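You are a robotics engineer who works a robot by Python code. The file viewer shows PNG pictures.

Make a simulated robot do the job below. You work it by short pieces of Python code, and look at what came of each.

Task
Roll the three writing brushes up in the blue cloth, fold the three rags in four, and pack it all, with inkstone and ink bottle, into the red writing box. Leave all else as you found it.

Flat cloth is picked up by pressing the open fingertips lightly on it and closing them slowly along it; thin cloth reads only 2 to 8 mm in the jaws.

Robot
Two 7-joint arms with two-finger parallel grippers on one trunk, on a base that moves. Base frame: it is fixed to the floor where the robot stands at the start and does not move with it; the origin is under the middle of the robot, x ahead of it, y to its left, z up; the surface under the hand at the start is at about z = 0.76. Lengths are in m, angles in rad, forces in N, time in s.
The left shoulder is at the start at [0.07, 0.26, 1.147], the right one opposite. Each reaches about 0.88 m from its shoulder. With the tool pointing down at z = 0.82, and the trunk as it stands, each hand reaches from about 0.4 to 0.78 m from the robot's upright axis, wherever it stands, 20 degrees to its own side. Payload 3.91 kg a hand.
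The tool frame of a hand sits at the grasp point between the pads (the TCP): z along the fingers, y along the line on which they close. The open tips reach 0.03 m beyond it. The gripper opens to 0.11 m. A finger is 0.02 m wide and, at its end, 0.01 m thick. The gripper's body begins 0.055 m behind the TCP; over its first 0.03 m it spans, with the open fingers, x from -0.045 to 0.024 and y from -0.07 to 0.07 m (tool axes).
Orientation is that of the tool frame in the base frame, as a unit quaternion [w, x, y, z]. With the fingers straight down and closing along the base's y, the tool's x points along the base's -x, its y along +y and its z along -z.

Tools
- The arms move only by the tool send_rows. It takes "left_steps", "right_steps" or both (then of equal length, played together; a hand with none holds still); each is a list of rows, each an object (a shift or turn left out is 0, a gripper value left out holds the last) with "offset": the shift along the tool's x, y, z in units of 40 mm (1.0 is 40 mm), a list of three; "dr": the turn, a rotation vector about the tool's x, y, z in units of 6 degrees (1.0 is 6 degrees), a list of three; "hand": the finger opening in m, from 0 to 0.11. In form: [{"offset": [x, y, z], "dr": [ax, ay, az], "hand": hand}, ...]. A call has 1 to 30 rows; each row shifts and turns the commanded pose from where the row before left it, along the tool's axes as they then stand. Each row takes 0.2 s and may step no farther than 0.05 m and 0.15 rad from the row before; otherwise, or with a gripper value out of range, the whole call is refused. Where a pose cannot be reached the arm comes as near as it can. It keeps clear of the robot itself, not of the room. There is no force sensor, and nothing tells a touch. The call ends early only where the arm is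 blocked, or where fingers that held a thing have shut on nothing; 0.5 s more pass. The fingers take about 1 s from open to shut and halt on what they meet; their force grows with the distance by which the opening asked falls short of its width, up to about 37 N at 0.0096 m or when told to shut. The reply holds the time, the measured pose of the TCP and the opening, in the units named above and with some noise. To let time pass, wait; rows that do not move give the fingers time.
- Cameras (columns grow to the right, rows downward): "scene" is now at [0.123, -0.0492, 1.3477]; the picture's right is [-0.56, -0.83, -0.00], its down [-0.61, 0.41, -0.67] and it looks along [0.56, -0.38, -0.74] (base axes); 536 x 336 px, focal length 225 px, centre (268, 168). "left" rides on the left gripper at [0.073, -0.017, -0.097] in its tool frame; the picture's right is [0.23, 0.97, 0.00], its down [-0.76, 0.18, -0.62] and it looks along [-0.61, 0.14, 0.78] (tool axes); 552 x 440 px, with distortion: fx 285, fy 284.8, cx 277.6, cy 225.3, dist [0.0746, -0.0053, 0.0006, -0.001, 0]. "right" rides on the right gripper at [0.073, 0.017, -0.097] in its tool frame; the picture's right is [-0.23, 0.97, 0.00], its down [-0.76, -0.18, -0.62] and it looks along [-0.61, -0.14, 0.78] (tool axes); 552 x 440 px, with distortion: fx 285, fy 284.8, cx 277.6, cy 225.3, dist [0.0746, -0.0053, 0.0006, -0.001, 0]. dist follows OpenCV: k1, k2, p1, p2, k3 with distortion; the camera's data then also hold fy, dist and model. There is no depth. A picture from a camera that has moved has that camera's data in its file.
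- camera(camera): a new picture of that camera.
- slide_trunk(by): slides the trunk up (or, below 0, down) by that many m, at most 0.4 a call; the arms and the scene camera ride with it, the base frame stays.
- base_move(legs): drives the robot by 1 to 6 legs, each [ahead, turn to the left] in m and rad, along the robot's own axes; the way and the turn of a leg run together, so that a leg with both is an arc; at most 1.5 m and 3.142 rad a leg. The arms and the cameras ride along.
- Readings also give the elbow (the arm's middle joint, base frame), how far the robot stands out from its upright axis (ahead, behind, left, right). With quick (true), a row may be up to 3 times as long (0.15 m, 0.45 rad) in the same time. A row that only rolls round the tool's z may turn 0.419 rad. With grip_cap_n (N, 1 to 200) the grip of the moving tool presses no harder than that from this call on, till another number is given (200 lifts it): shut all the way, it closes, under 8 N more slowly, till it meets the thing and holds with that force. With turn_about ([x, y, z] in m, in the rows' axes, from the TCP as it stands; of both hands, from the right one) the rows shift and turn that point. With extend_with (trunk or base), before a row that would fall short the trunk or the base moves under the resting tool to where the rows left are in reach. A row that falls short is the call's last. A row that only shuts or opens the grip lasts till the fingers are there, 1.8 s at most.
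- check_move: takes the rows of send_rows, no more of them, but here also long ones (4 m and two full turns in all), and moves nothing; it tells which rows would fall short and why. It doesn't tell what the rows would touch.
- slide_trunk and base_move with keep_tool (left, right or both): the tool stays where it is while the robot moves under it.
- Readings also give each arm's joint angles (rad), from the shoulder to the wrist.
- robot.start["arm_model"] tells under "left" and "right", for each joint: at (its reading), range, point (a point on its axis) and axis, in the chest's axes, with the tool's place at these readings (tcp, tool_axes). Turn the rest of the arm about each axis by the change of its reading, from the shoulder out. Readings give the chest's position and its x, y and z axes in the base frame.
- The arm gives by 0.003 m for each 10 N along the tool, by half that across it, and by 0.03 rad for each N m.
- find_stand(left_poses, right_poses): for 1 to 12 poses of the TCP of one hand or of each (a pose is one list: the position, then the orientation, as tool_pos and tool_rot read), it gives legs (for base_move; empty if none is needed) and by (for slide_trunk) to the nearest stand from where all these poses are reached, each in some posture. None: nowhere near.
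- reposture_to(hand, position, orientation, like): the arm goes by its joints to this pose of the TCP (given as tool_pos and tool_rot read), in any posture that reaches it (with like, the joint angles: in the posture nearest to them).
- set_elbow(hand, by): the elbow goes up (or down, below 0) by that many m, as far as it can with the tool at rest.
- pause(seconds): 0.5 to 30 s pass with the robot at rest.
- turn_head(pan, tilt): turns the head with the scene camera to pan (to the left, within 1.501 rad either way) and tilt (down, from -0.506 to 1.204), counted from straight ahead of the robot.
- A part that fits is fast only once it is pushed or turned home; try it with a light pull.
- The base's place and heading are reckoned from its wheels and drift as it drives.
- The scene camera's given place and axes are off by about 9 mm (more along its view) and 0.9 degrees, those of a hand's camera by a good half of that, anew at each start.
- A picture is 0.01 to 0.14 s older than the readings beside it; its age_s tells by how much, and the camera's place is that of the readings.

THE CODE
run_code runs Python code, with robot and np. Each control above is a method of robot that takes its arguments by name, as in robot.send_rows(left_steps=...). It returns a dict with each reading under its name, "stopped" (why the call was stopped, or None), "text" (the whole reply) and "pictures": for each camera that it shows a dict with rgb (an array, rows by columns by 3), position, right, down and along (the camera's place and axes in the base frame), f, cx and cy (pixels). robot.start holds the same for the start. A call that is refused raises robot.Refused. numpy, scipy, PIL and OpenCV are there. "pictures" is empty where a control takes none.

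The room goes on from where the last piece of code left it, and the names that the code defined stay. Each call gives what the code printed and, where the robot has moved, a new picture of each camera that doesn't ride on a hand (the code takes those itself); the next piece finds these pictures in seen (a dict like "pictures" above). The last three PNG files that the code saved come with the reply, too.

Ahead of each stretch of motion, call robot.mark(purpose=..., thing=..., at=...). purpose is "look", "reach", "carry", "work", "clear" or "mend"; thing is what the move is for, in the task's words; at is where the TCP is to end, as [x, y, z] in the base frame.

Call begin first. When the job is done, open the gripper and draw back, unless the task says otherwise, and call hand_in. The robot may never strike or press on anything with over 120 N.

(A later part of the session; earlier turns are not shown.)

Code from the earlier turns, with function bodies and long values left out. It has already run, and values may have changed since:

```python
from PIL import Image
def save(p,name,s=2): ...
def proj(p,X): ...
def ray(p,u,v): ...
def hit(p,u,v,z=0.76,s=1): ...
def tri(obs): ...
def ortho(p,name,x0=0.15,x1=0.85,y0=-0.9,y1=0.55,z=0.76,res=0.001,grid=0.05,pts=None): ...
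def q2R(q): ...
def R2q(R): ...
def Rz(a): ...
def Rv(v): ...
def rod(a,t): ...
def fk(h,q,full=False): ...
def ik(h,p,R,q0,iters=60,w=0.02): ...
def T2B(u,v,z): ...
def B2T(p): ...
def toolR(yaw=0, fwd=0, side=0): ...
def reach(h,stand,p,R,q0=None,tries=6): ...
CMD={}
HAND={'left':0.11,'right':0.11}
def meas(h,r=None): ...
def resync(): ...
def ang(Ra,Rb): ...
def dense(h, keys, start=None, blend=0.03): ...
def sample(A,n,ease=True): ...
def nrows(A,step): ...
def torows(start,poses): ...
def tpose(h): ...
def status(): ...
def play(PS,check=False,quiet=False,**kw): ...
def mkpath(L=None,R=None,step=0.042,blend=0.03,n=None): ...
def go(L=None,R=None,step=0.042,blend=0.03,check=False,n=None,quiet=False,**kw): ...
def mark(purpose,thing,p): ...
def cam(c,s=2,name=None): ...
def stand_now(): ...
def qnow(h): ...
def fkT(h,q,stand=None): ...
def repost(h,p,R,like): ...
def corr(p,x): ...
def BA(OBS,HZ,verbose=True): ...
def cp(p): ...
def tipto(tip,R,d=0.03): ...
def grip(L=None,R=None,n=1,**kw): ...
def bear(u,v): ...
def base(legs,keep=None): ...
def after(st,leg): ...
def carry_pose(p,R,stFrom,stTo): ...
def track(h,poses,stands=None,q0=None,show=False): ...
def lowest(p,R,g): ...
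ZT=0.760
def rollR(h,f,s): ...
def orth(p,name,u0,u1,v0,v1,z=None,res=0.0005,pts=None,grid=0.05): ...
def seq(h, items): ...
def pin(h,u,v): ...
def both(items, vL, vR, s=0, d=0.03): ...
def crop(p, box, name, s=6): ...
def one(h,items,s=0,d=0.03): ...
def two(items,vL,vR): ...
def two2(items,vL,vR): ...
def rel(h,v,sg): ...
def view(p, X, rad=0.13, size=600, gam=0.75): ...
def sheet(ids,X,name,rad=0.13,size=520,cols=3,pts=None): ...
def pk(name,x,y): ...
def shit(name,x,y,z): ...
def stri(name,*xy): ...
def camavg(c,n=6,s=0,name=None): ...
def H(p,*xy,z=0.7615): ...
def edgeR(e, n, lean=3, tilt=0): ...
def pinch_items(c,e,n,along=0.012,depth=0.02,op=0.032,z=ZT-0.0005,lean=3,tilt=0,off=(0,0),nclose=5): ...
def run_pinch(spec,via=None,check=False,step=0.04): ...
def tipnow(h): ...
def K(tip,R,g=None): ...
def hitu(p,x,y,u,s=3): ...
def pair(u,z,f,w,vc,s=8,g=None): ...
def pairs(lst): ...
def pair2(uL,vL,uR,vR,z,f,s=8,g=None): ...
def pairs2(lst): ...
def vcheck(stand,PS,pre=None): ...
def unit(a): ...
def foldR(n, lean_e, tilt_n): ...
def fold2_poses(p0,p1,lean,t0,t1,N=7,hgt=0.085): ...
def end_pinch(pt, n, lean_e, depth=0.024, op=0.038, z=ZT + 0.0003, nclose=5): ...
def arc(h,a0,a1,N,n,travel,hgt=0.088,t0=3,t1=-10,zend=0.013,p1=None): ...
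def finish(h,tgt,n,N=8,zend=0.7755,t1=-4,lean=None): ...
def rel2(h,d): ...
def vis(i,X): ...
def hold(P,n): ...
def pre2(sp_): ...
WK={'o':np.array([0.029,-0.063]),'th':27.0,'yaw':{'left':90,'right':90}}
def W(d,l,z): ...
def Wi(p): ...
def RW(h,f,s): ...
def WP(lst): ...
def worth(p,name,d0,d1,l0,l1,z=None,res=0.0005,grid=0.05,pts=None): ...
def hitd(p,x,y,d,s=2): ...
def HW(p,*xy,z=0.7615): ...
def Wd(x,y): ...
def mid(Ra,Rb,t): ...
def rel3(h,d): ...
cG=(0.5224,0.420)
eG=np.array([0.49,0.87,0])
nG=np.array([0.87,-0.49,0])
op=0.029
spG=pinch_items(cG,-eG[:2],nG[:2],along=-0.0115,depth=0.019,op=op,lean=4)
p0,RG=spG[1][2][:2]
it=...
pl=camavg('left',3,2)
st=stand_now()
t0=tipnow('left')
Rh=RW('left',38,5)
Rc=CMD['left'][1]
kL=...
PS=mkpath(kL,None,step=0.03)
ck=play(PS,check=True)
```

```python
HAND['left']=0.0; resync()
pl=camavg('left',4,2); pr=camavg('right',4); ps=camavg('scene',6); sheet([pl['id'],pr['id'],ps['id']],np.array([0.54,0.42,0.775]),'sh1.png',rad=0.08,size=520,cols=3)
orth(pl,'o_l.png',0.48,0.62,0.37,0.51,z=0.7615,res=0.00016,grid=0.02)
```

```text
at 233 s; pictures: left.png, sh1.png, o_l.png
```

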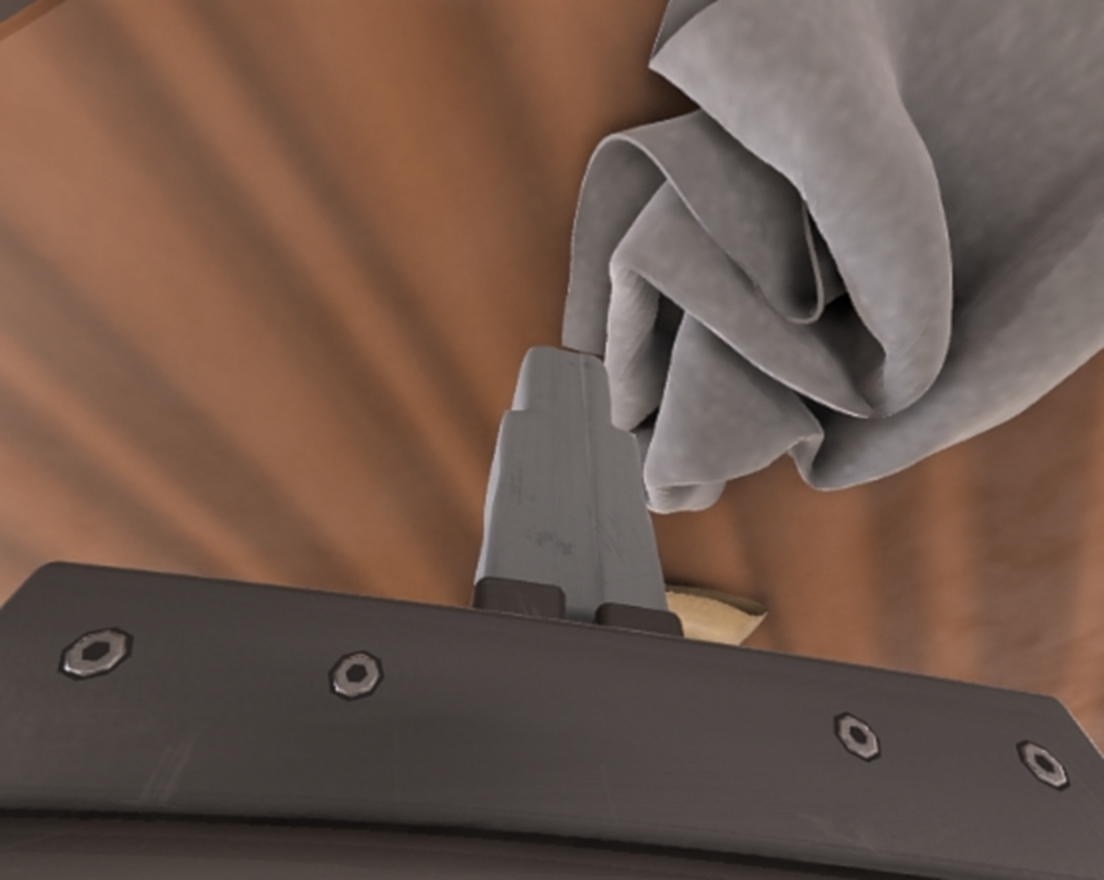

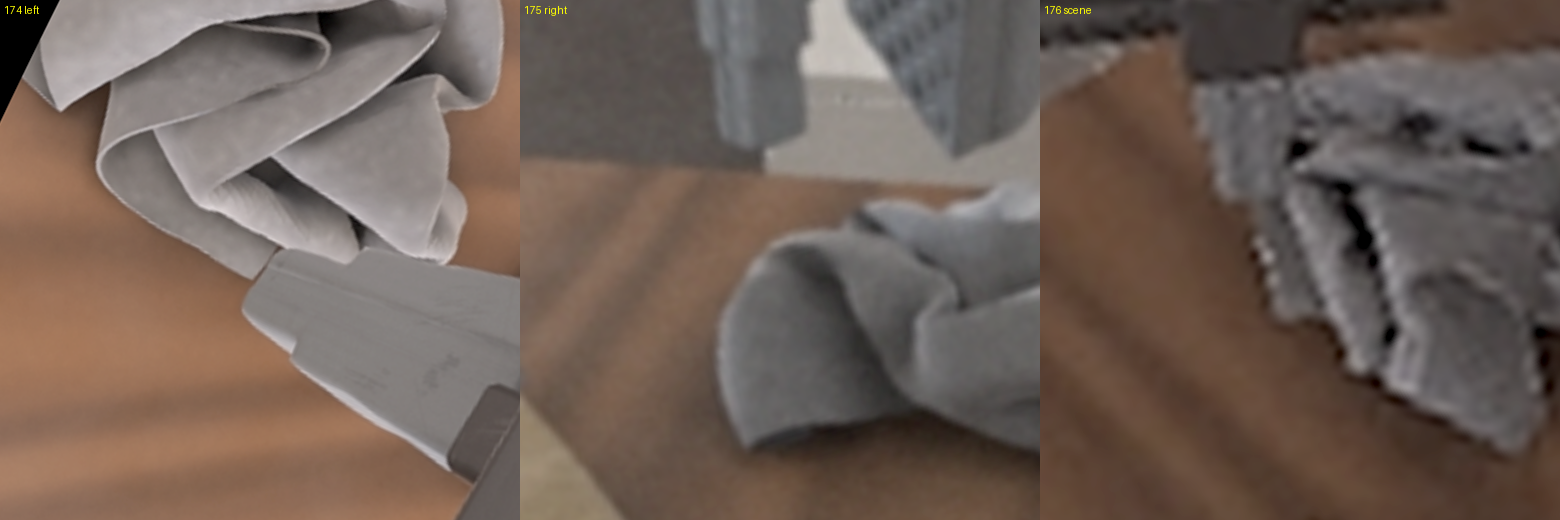

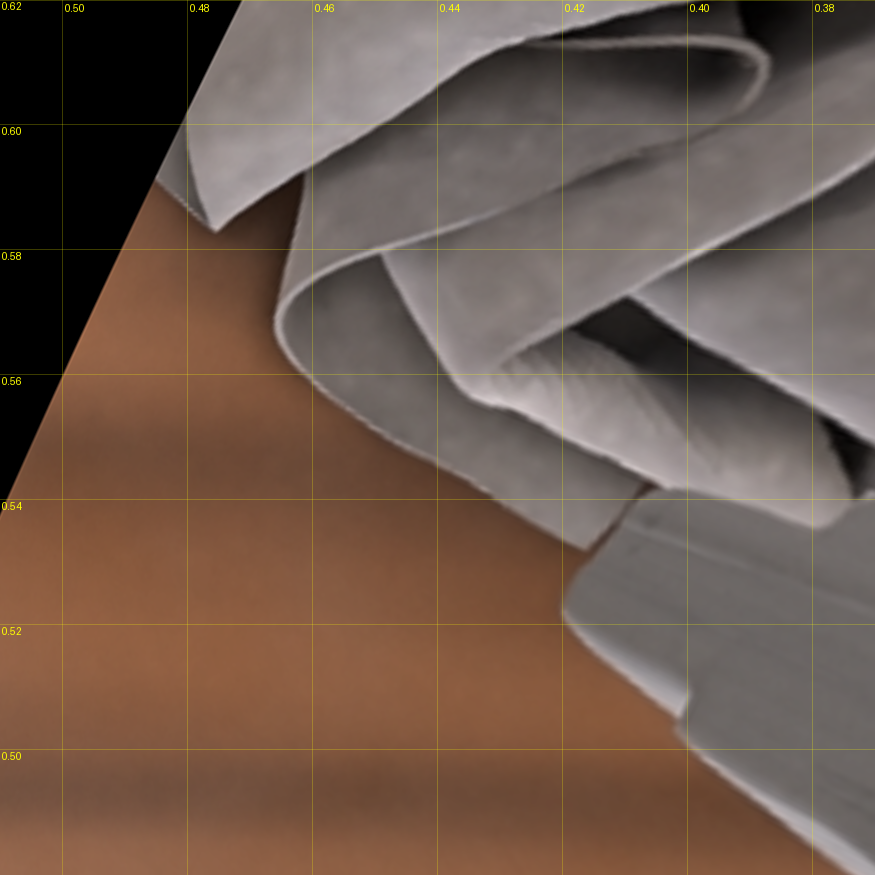

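```python
cG=np.array([0.532,0.416,0]); eG=np.array([0.47,0.883,0]); nG=np.array([0.883,-0.47,0])
RG=edgeR(-eG[:2],nG[:2],lean=0)[0]
t=cG+eG*0.016+[0,0,ZT]
dv=-nG*0.046-eG*0.006
it=[(t-nG*0.005+[0,0,0.03],0.0,1),(t-nG*0.005+[0,0,0.014],0.0,1),(t+[0,0,0.006],0.0,1),(t+nG*0.002+[0,0,0.0003],0.0,1),(t+nG*0.002+dv+[0,0,0.0003],0.0,5),(t+dv+[0,0,0.012],0.012,1),(t+dv+nG*0.004+[0,0,0.03],0.032,2)]
PS={'left':seq('left',[(tipto(a,RG),RG,g,k) for a,g,k in it])}
ck=play(PS,check=True)
if 'every row' in ck['text']:
    mark('mend','grey rag',PS['left'][-1][0]); play(PS)
    pl=camavg('left',3,2); orth(pl,'o_l.png',0.45,0.62,0.37,0.52,z=0.7615,res=0.0002,grid=0.02)
```

```text
12 rows: every row is in reach
Traceback (most recent call last):
  File "code120", line 9, in <module>
    mark('mend','grey rag',PS['left'][-1][0]); play(PS)
                                               ~~~~^^^^
  File "code5", line 61, in play
    rr=robot.send_rows(**{h+'_steps':torows(CMD[h],PS[h][i0:i1]) for h in PS},**kw); ST['r']=rr
Refused: row 1 steps farther than a row can; nothing moved
at 233 s; pictures: scene
```

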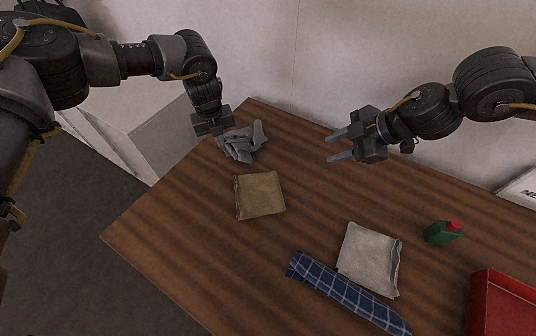

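```python
print(ang(CMD['left'][1],RG))
it[0]=it[0][:2]+(2,)
PS={'left':seq('left',[(tipto(a,RG),RG,g,k) for a,g,k in it])}
mark('mend','grey rag',PS['left'][-1][0]); play(PS)
pl=camavg('left',3,2); orth(pl,'o_l.png',0.45,0.62,0.37,0.52,z=0.7615,res=0.0002,grid=0.02)
```

```text
0.18607758872264527
left [0.4991 0.4443 0.8203] err [-0.5 -0.3  0.3] ang 0.007 gap 0.0323 q [1.639, 0.314, -1.962, 1.33, -1.22, 0.147, -0.005] elb [0.28 0.5  1.16]
right [0.5886 0.0925 0.9432] err [-0.  -0.3  0. ] ang 0.003 gap 0.0406 q [1.656, 0.871, -1.686, 2.187, -0.817, -0.113, 1.166] elb [ 0.65 -0.31  1.17]
t 236.4 stopped None
at 236 s; pictures: scene, left.png, o_l.png
```

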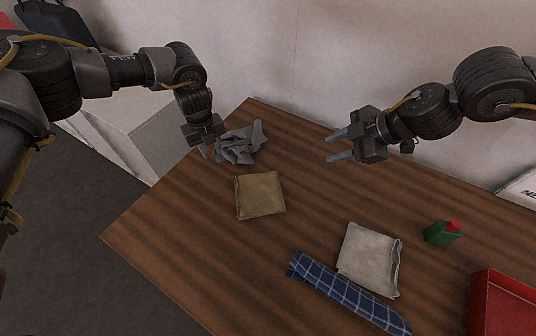

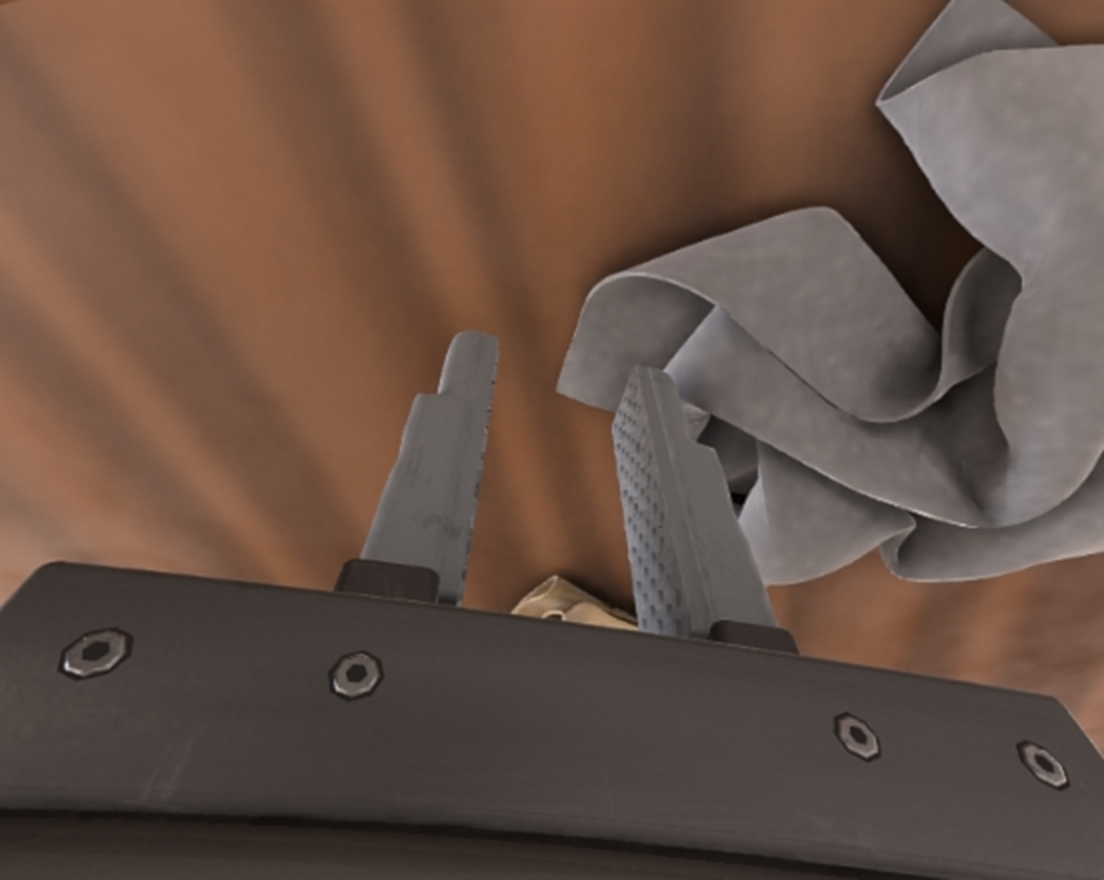

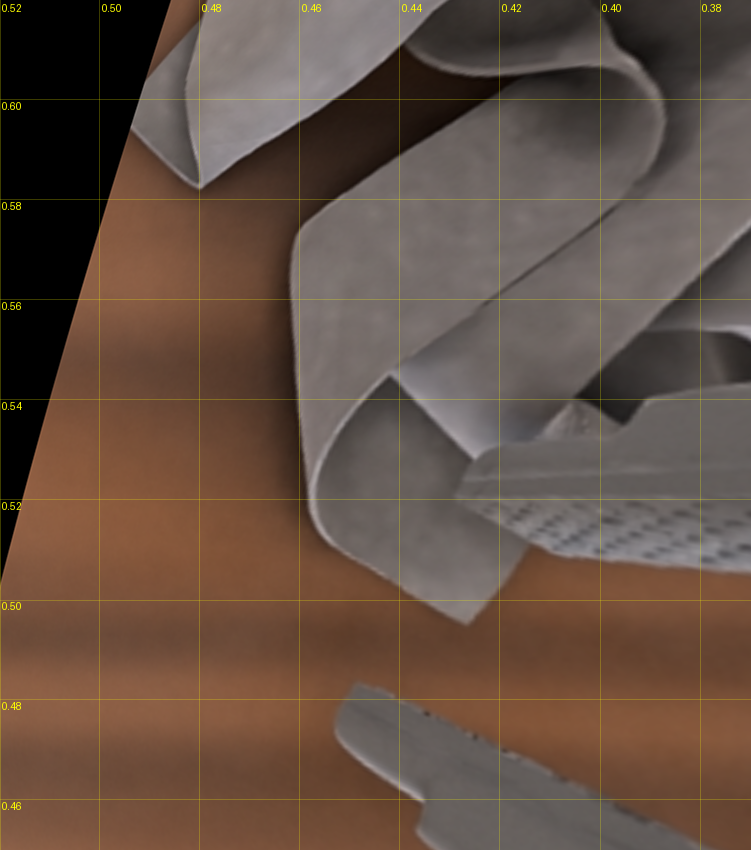

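```python
cG=(0.4952,0.4265); eG=np.array([0.52,0.854,0]); nG=np.array([0.854,-0.52,0]); op=0.034
spG=pinch_items(cG,-eG[:2],nG[:2],along=-0.0128,depth=0.0235,op=op,lean=2.5)
p0,RG=spG[1][2][:2]
it=[(p0-nG*0.011+[0,0,0.014],RG,op,1),(p0-nG*0.007+[0,0,0.008],RG,op,1),(p0+[0,0,0.004],RG,op,1),(p0,RG,op,1),(p0+nG*(op/2-0.002),RG,0.003,5),(None,None,0.0,1)]
PS={'left':seq('left',it)}
mark('mend','grey rag',it[-2][0]); play(PS)
pl=camavg('left',3,2); crop(pl,(220,100,380,240),'c_l.png',7)
```

```text
left [0.5186 0.4268 0.7914] err [-0.5 -0.1  1.9] ang 0.004 gap 0.0003 q [1.58, 0.264, -1.967, 1.258, -1.152, 0.127, -0.073] elb [0.29 0.48 1.14]
right [0.5885 0.0922 0.9432] err [-0.2 -0.6  0. ] ang 0.003 gap 0.0406 q [1.656, 0.871, -1.686, 2.187, -0.817, -0.113, 1.166] elb [ 0.65 -0.31  1.17]
t 238.8 stopped None
at 239 s; pictures: scene, left.png, c_l.png
```

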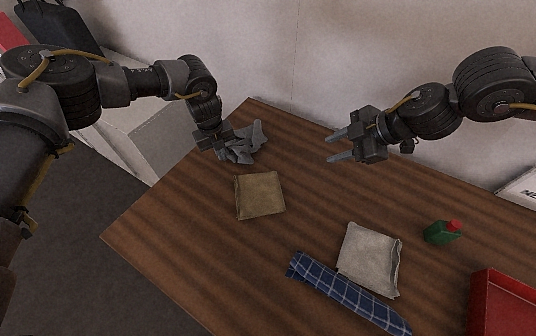

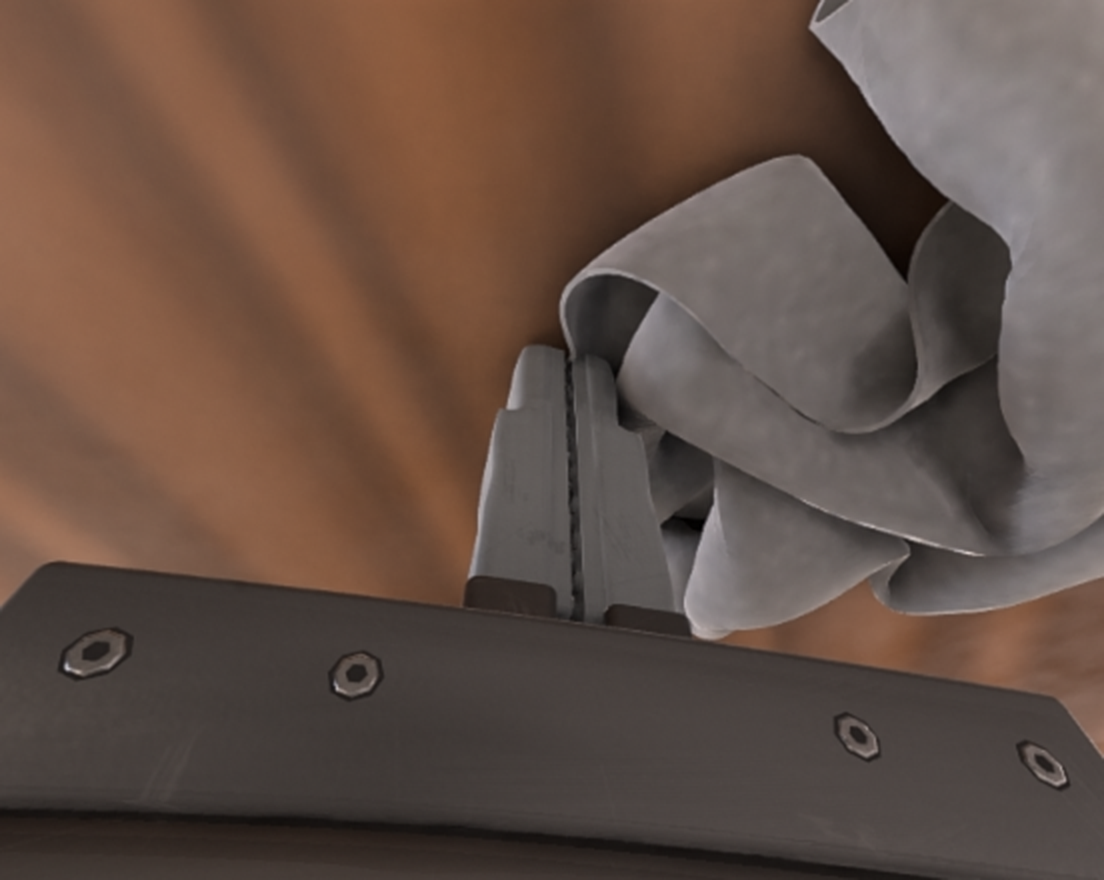

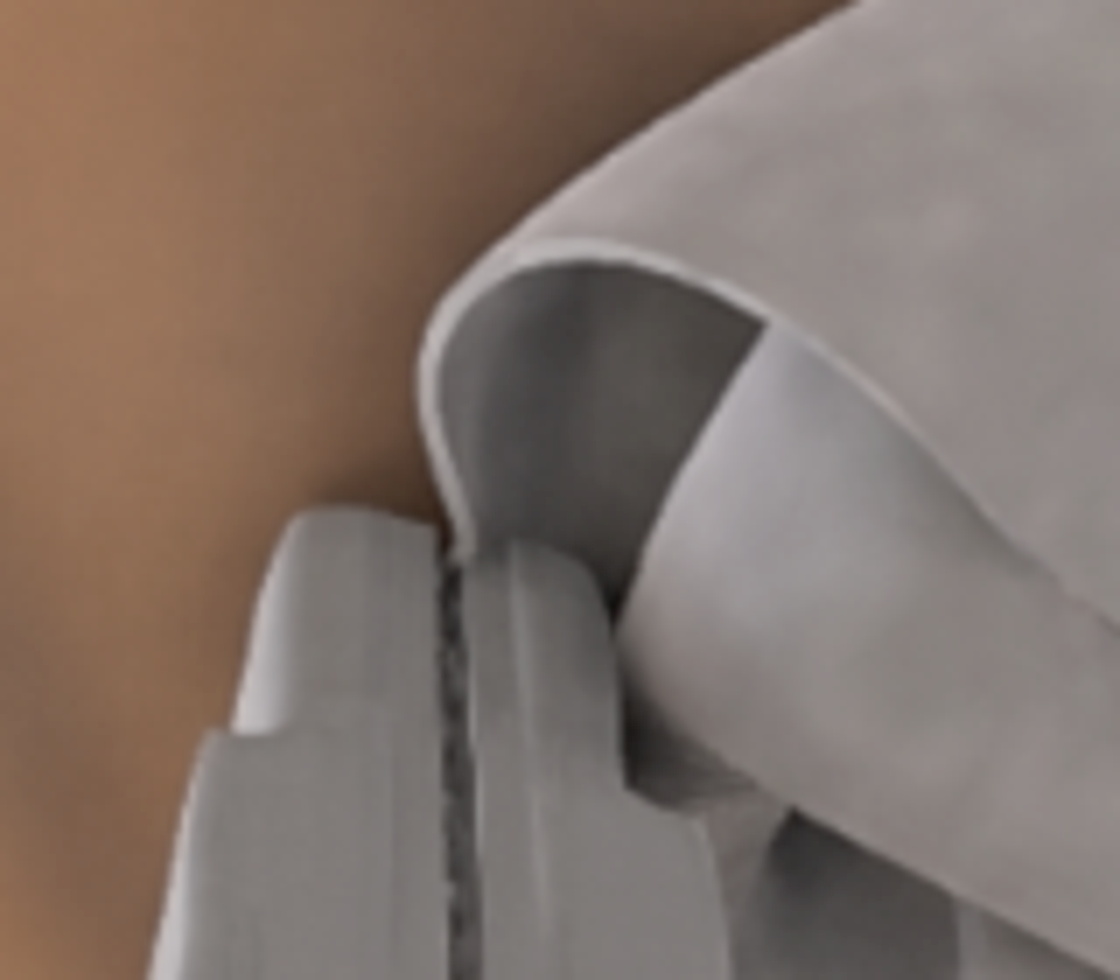

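```python
RG=edgeR(-eG[:2],nG[:2],lean=0)[0]; t=tipnow('left'); t[2]=ZT+0.0002
dv=np.array([-0.042,0.002,0])
it=[(t+[0,0,0.003]+nG*0.002,0.0,1),(t+nG*0.004,0.0,1),(t+nG*0.004+dv,0.0,5),(t+dv+nG*0.002+[0,0,0.012],0.012,1),(t+dv+nG*0.008+[0,0,0.03],0.034,2)]
PS={'left':seq('left',[(tipto(a,RG),RG,g,k) for a,g,k in it])}
mark('mend','grey rag',PS['left'][-1][0]); play(PS)
pl=camavg('left',3,2); orth(pl,'o_l.png',0.43,0.60,0.36,0.51,z=0.7615,res=0.0002,grid=0.02)
```

```text
left [0.4847 0.424  0.8206] err [-0.4 -0.1  0.4] ang 0.003 gap 0.034 q [1.651, 0.326, -1.962, 1.445, -1.218, 0.122, 0.03] elb [0.28 0.5  1.16]
right [0.5886 0.0924 0.9432] err [-0.  -0.4  0. ] ang 0.003 gap 0.0406 q [1.658, 0.871, -1.686, 2.187, -0.819, -0.113, 1.166] elb [ 0.65 -0.31  1.17]
t 241.2 stopped None
at 241 s; pictures: scene, left.png, o_l.png
```

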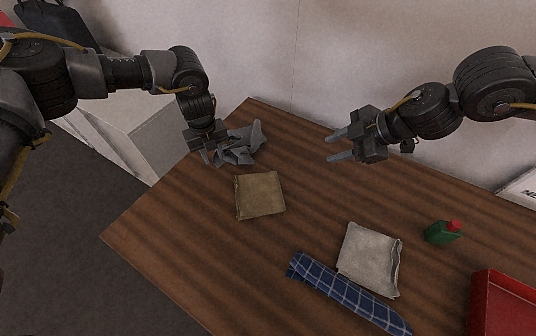

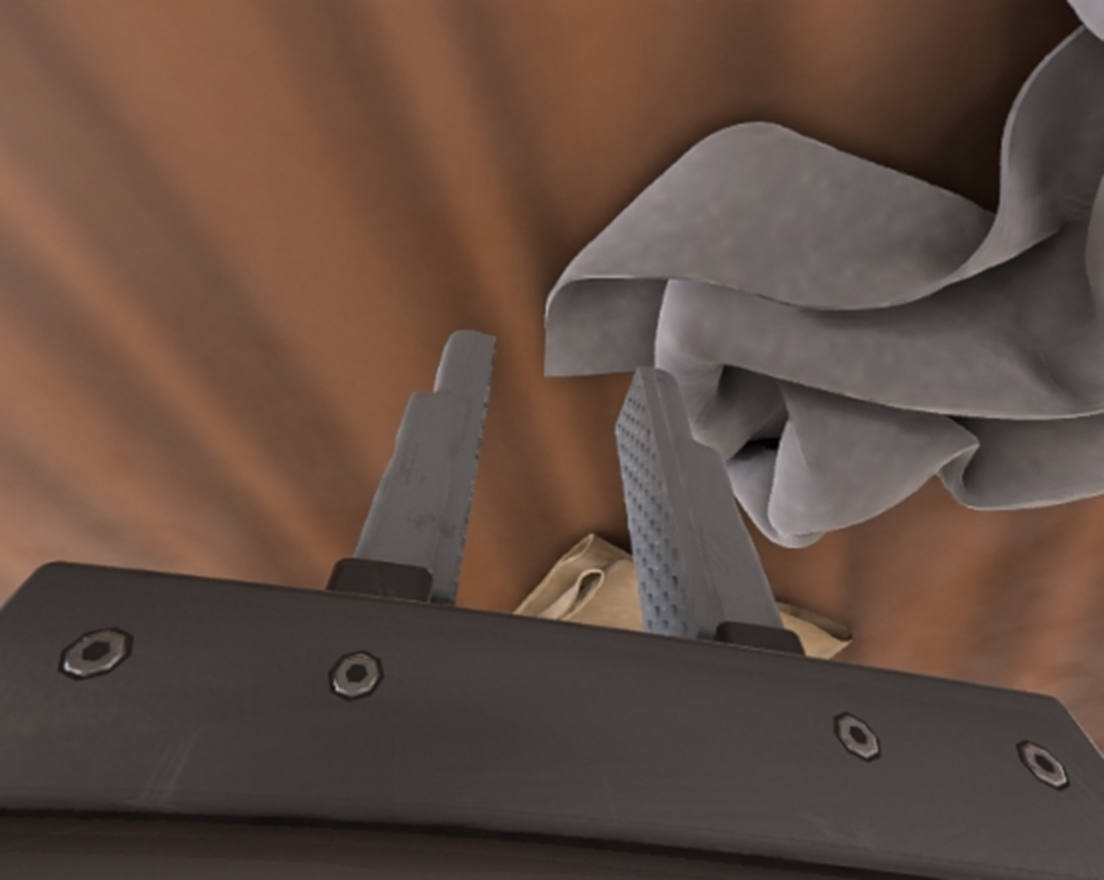

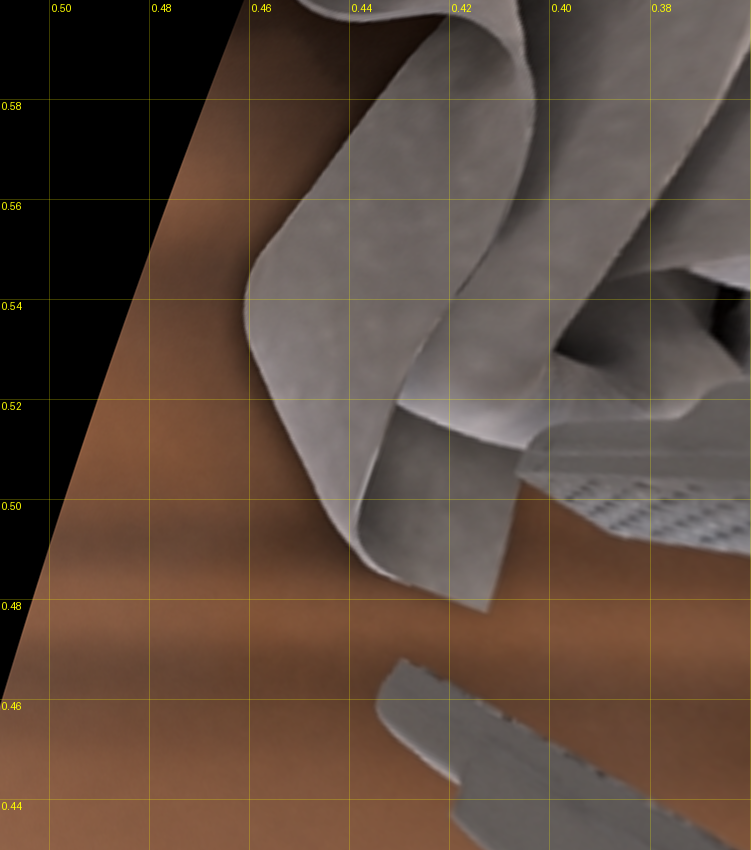

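```python
cG=(0.4775,0.4125); eG=np.array([0.30,0.954,0]); nG=np.array([0.954,-0.30,0]); op=0.032
spG=pinch_items(cG,-eG[:2],nG[:2],along=-0.0118,depth=0.025,op=op,lean=0.5,z=ZT-0.0007)
p0,RG=spG[1][2][:2]
it=[(p0-nG*0.008+[0,0,0.015],RG,op,2),(p0-nG*0.002+[0,0,0.006],RG,op,1),(p0,RG,op,1),(p0,RG,op,1),(p0+nG*(op/2-0.003),RG,0.004,6),(None,None,0.0,1)]
PS={'left':seq('left',it)}
mark('mend','grey rag',it[-2][0]); play(PS)
pl=camavg('left',3,2); crop(pl,(220,100,380,240),'c_l.png',7)
```

```text
left [0.5017 0.4171 0.7914] err [-0.1 -0.1  2.1] ang 0.009 gap 0.0017 q [1.573, 0.283, -1.932, 1.339, -1.204, 0.077, 0.227] elb [0.29 0.49 1.14]
right [0.5884 0.0922 0.9434] err [-0.3 -0.6  0.2] ang 0.003 gap 0.0406 q [1.658, 0.871, -1.686, 2.187, -0.819, -0.113, 1.166] elb [ 0.65 -0.31  1.17]
t 244.3 stopped None
at 244 s; pictures: scene, left.png, c_l.png
```

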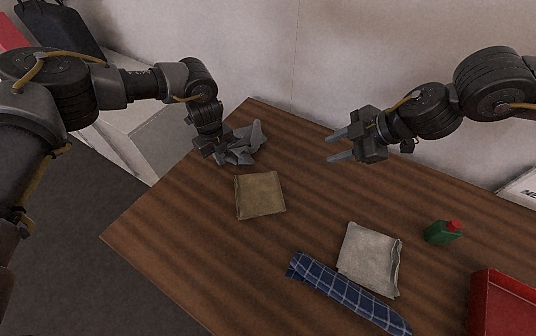

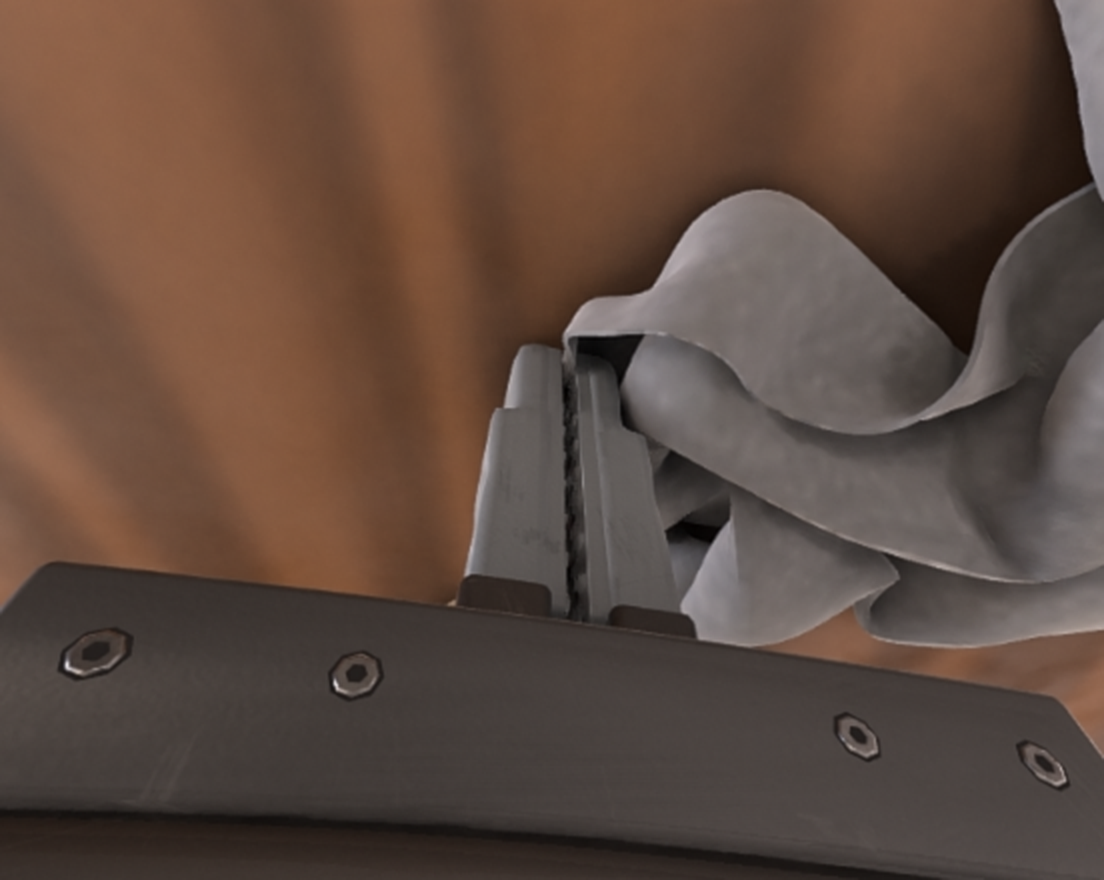

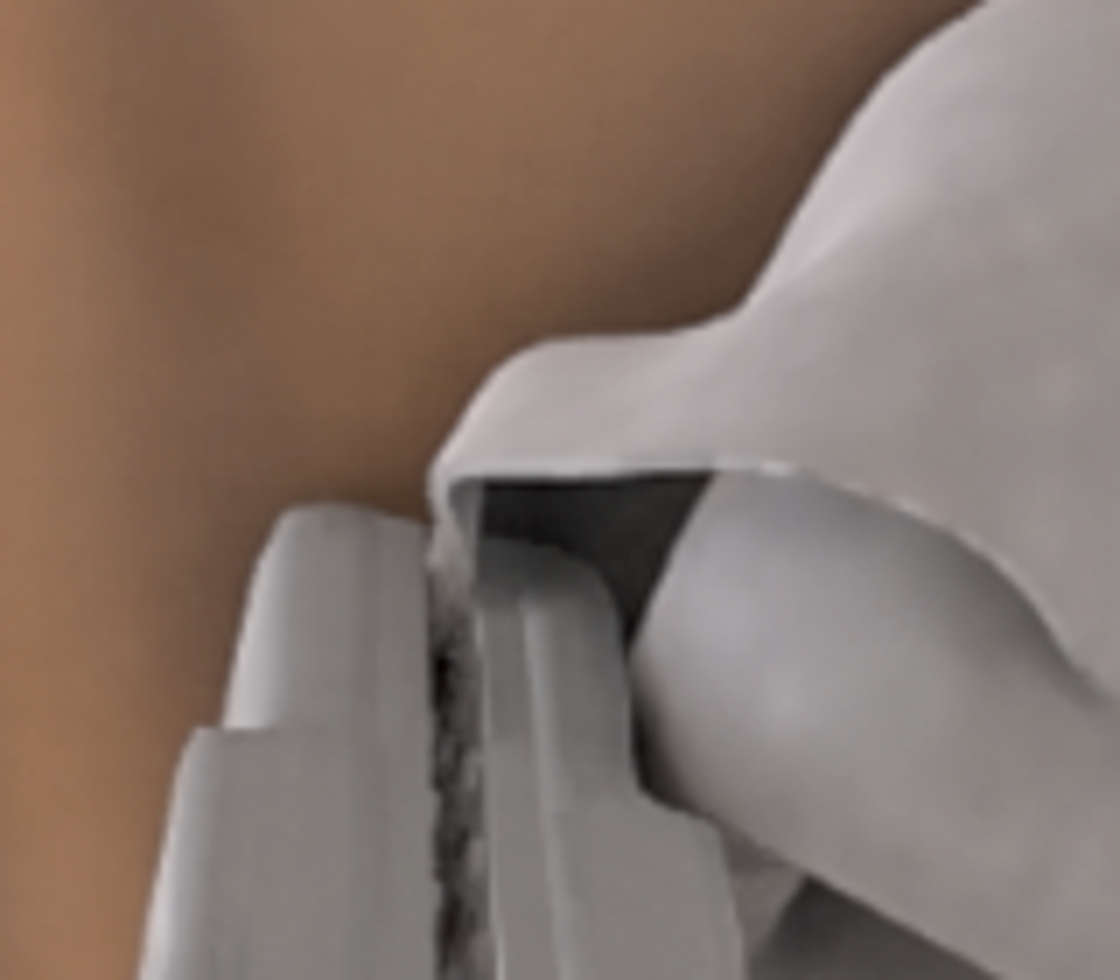

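```python
t0=tipnow('left'); Rh=RW('left',38,5); Rc=CMD['left'][1]
kL=[K(t0-nG*0.004+[0,0,0.015],Rc,0.0),K(t0+[0.012,0,0.08],mid(Rc,Rh,0.12),0.0),K((0.565,0.39,0.99),mid(Rc,Rh,0.58),0.0),K(W(0.61,0.05,1.165),Rh,0.0)]
PS=mkpath(kL,None,step=0.032,blend=0.02)
ck=play(PS,check=True)
if 'every row' in ck['text']:
    mark('work','grey rag',kL[-1][0]); play(PS)
    ps=camavg('scene',3,2); pl=cam('left',2); pr=cam('right',2)
```

```text
25 rows: every row is in reach
left [0.5631 0.3228 1.189 ] err [-0.5 -0.5  0.4] ang 0.008 gap 0.0017 q [2.429, 0.15, -1.97, 1.7, -1.093, 0.145, -1.583] elb [0.21 0.39 1.42]
right [0.5888 0.0926 0.943 ] err [ 0.1 -0.2 -0.2] ang 0.0 gap 0.0406 q [1.656, 0.871, -1.686, 2.187, -0.819, -0.113, 1.166] elb [ 0.65 -0.31  1.17]
t 249.8 stopped None
at 251 s; pictures: scene, scene.png, left.png, right.png
```

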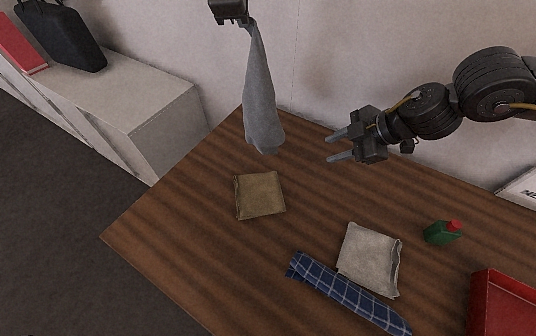

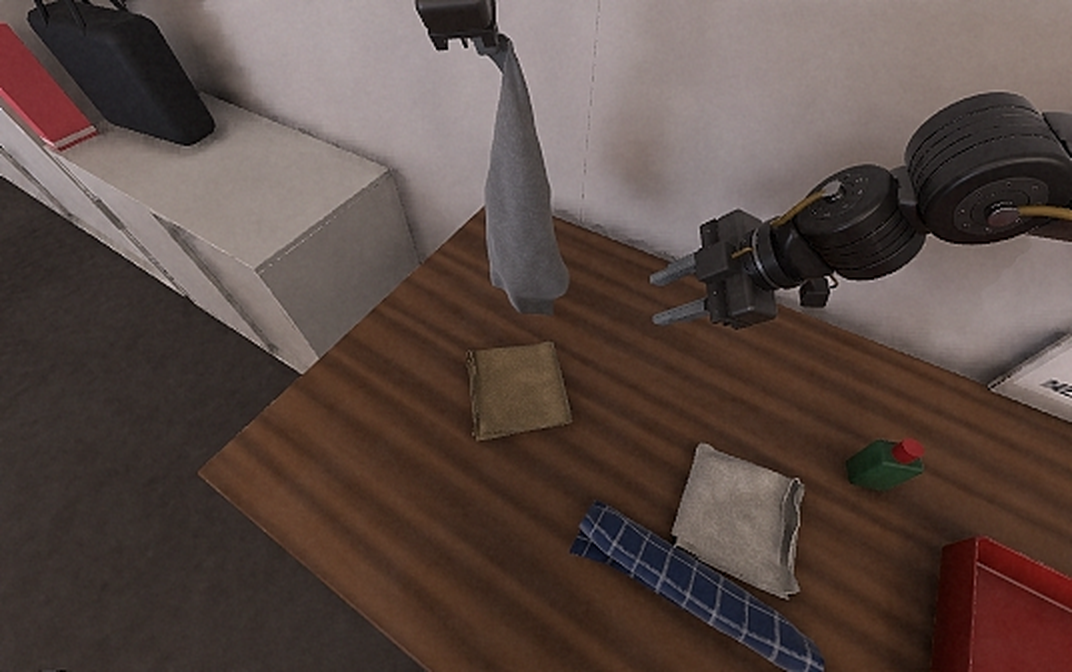

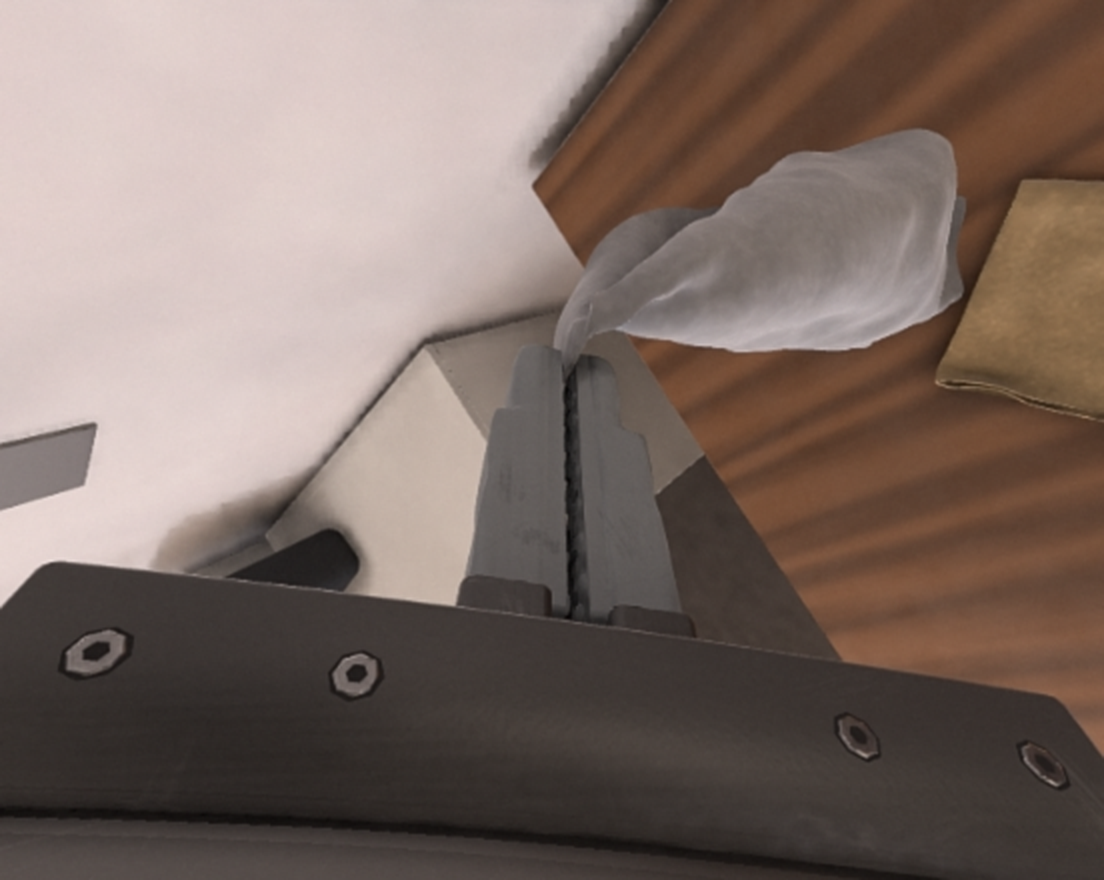

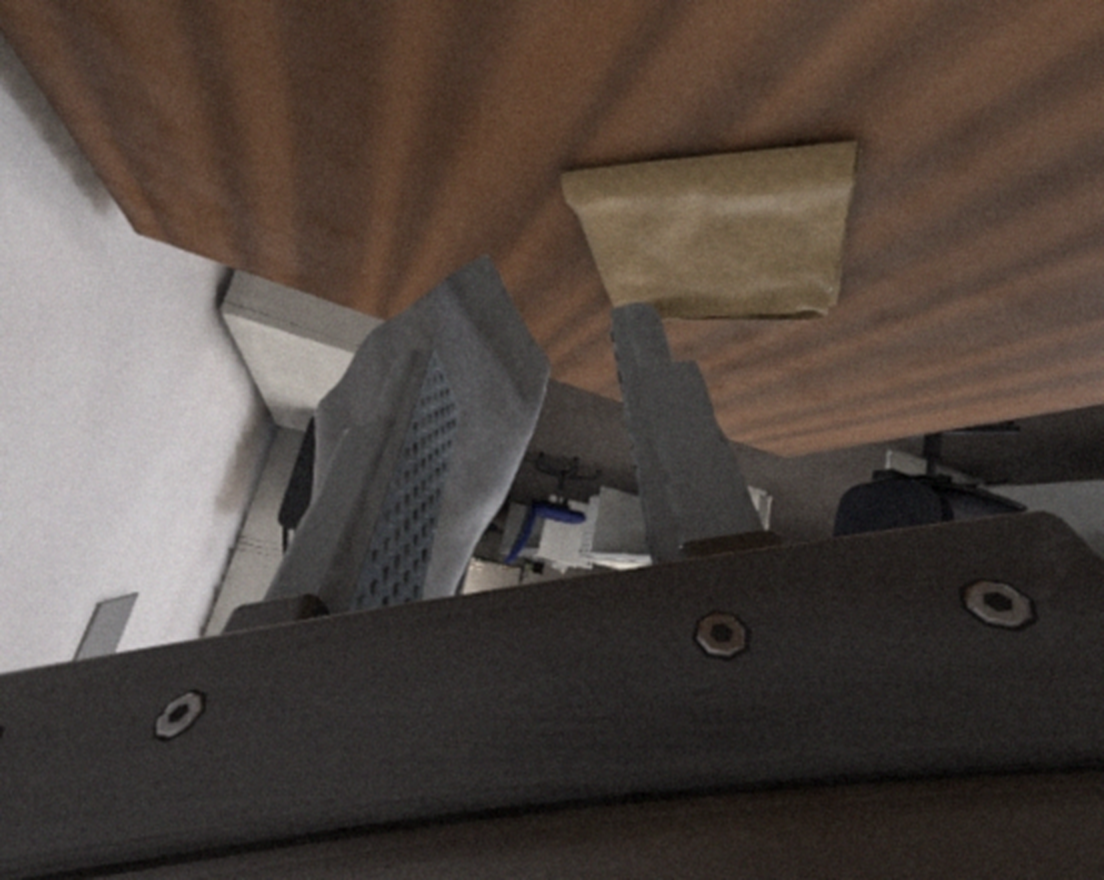

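```python
pl=camavg('left',6); pr=camavg('right',10); ps=camavg('scene',8)
def enh(p,box,name,s=6,lo=None,hi=None):
    im=Image.fromarray(p['rgb']).crop(box); im=im.resize((im.width*s,im.height*s),Image.BICUBIC); a=np.asarray(im).astype(float)
    lo=np.percentile(a,1) if lo is None else lo; hi=np.percentile(a,85) if hi is None else hi
    Image.fromarray((np.clip((a-lo)/(hi-lo),0,1)*255).astype(np.uint8)).save(name)
enh(pr,(130,115,300,310),'c_r.png',5,30,140); enh(pl,(270,50,500,200),'c_l.png',5,40,220); enh(ps,(215,5,315,170),'c_s.png',6,30,150)
```

```text
at 254 s; pictures: c_r.png, c_l.png, c_s.png
```

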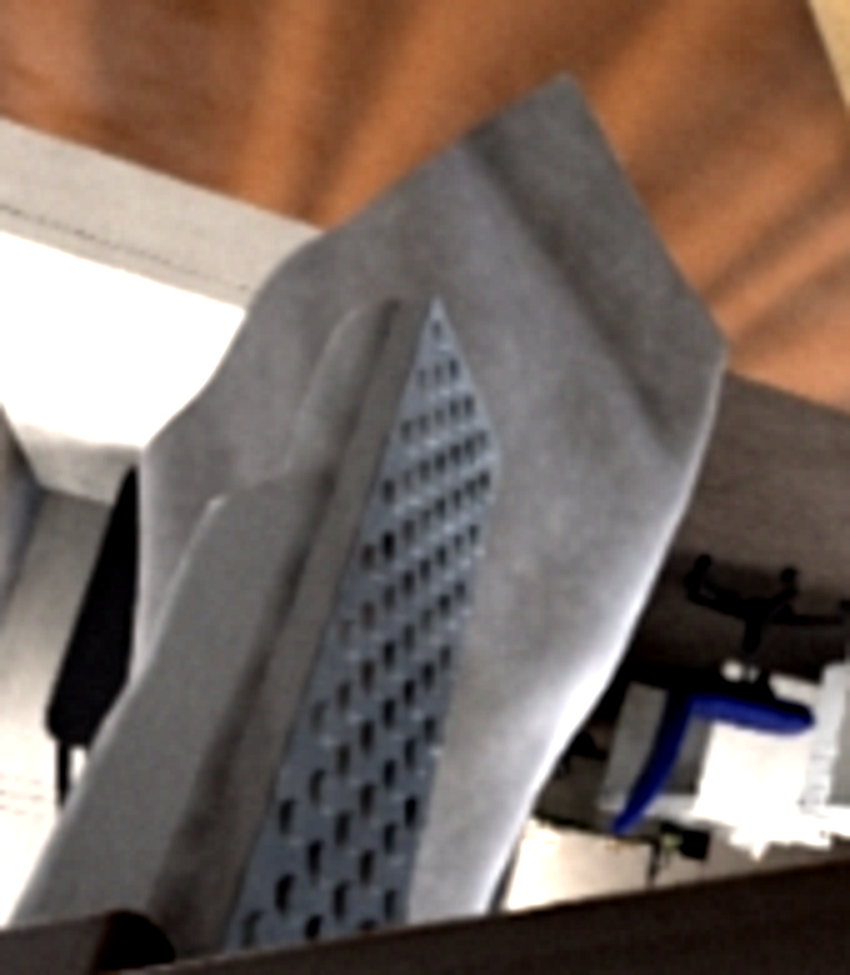

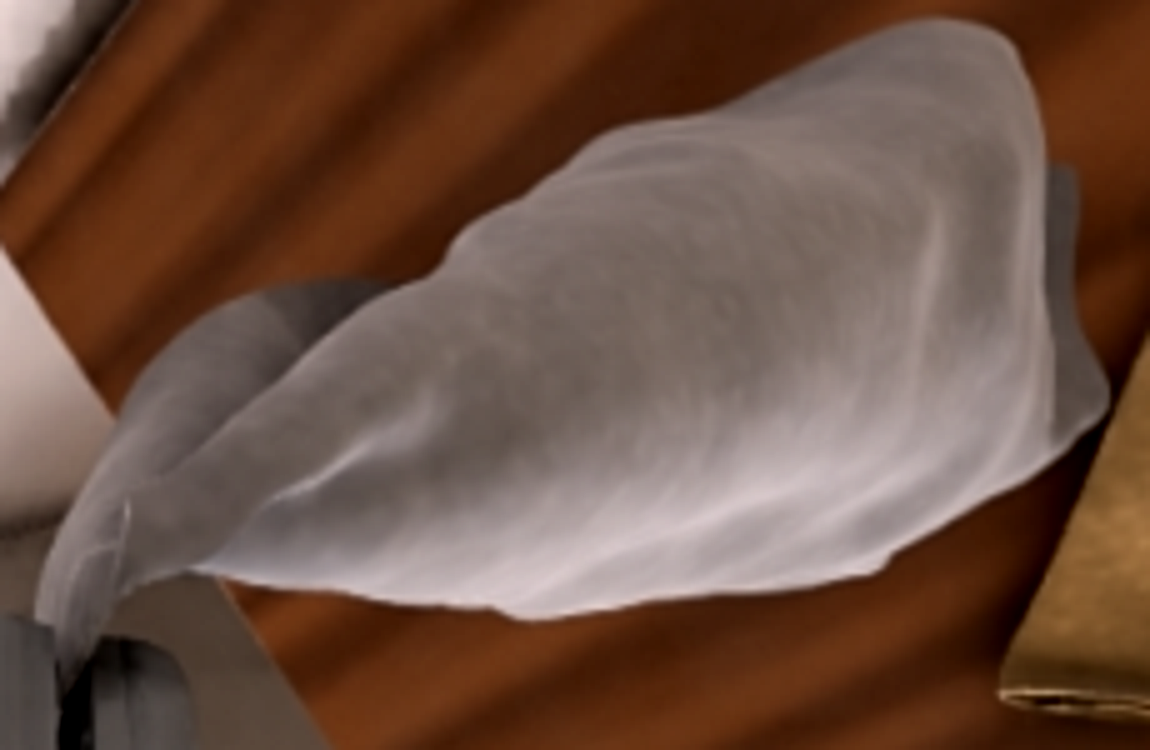

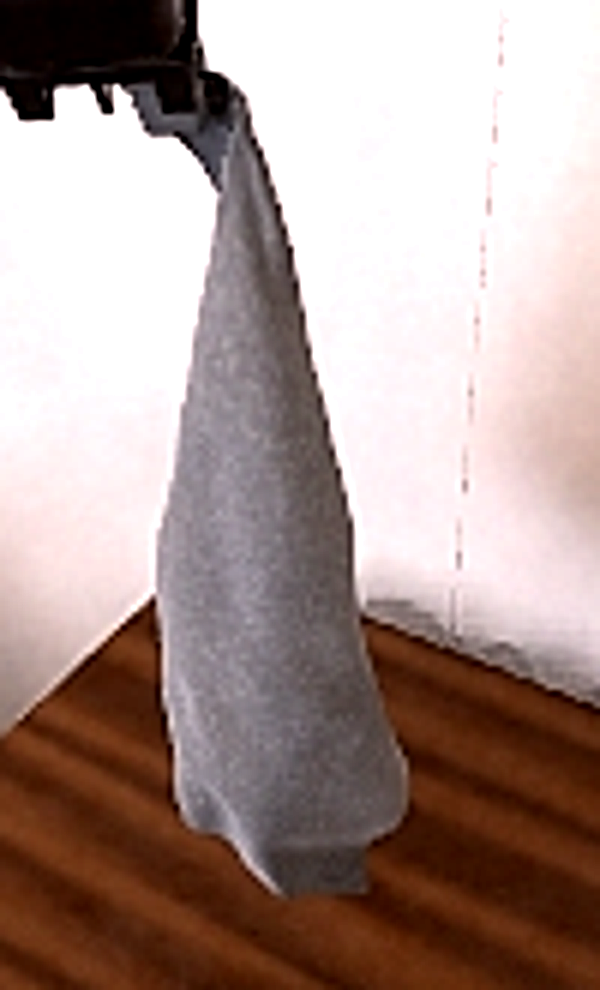

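```python
pl=camavg('left',3); pr=camavg('right',6); ps=camavg('scene',4)
print(np.round(cp(pr)['position'],3),np.round(cp(pl)['position'],3),tipnow('left'))
X=W(0.62,0.05,0.92)
def axis_pts(): return {'%d'%(k*5):tipnow('left')-[0,0,0.05*k] for k in range(2,8)}
cr=cp(pr); pts=axis_pts()
for nm,(x,y) in {'a':(159,206),'b':(179,176),'c':(244,130)}.items():
    r=ray(cr,x,y)
    for t in (0.28,0.32,0.36,0.40):
        q=cr['position']+r*t; pts[nm+'%d'%(t*100)]=q; print(nm,t,np.round(Wi(q),3),round(q[2],3),round(np.linalg.norm(q-tipnow('left')),3))
sheet([pl['id'],pr['id'],ps['id']],X,'sh1.png',rad=0.16,size=640,cols=3,pts=pts)
```

```text
[ 0.618 -0.017  0.969] [0.559 0.24  1.276] [0.58066961 0.33061407 1.165     ]
a 0.28 [ 0.624 -0.044] 0.917 0.266
a 0.32 [ 0.647 -0.012] 0.909 0.266
a 0.36 [0.67  0.019] 0.902 0.272
a 0.4 [0.693 0.051] 0.894 0.283
b 0.28 [ 0.613 -0.046] 0.886 0.295
b 0.32 [ 0.634 -0.014] 0.874 0.299
b 0.36 [0.656 0.017] 0.863 0.308
b 0.4 [0.677 0.049] 0.851 0.321
c 0.28 [ 0.564 -0.044] 0.833 0.349
c 0.32 [ 0.578 -0.012] 0.813 0.359
c 0.36 [0.593 0.019] 0.794 0.373
c 0.4 [0.608 0.051] 0.774 0.391
at 256 s; pictures: sh1.png
```

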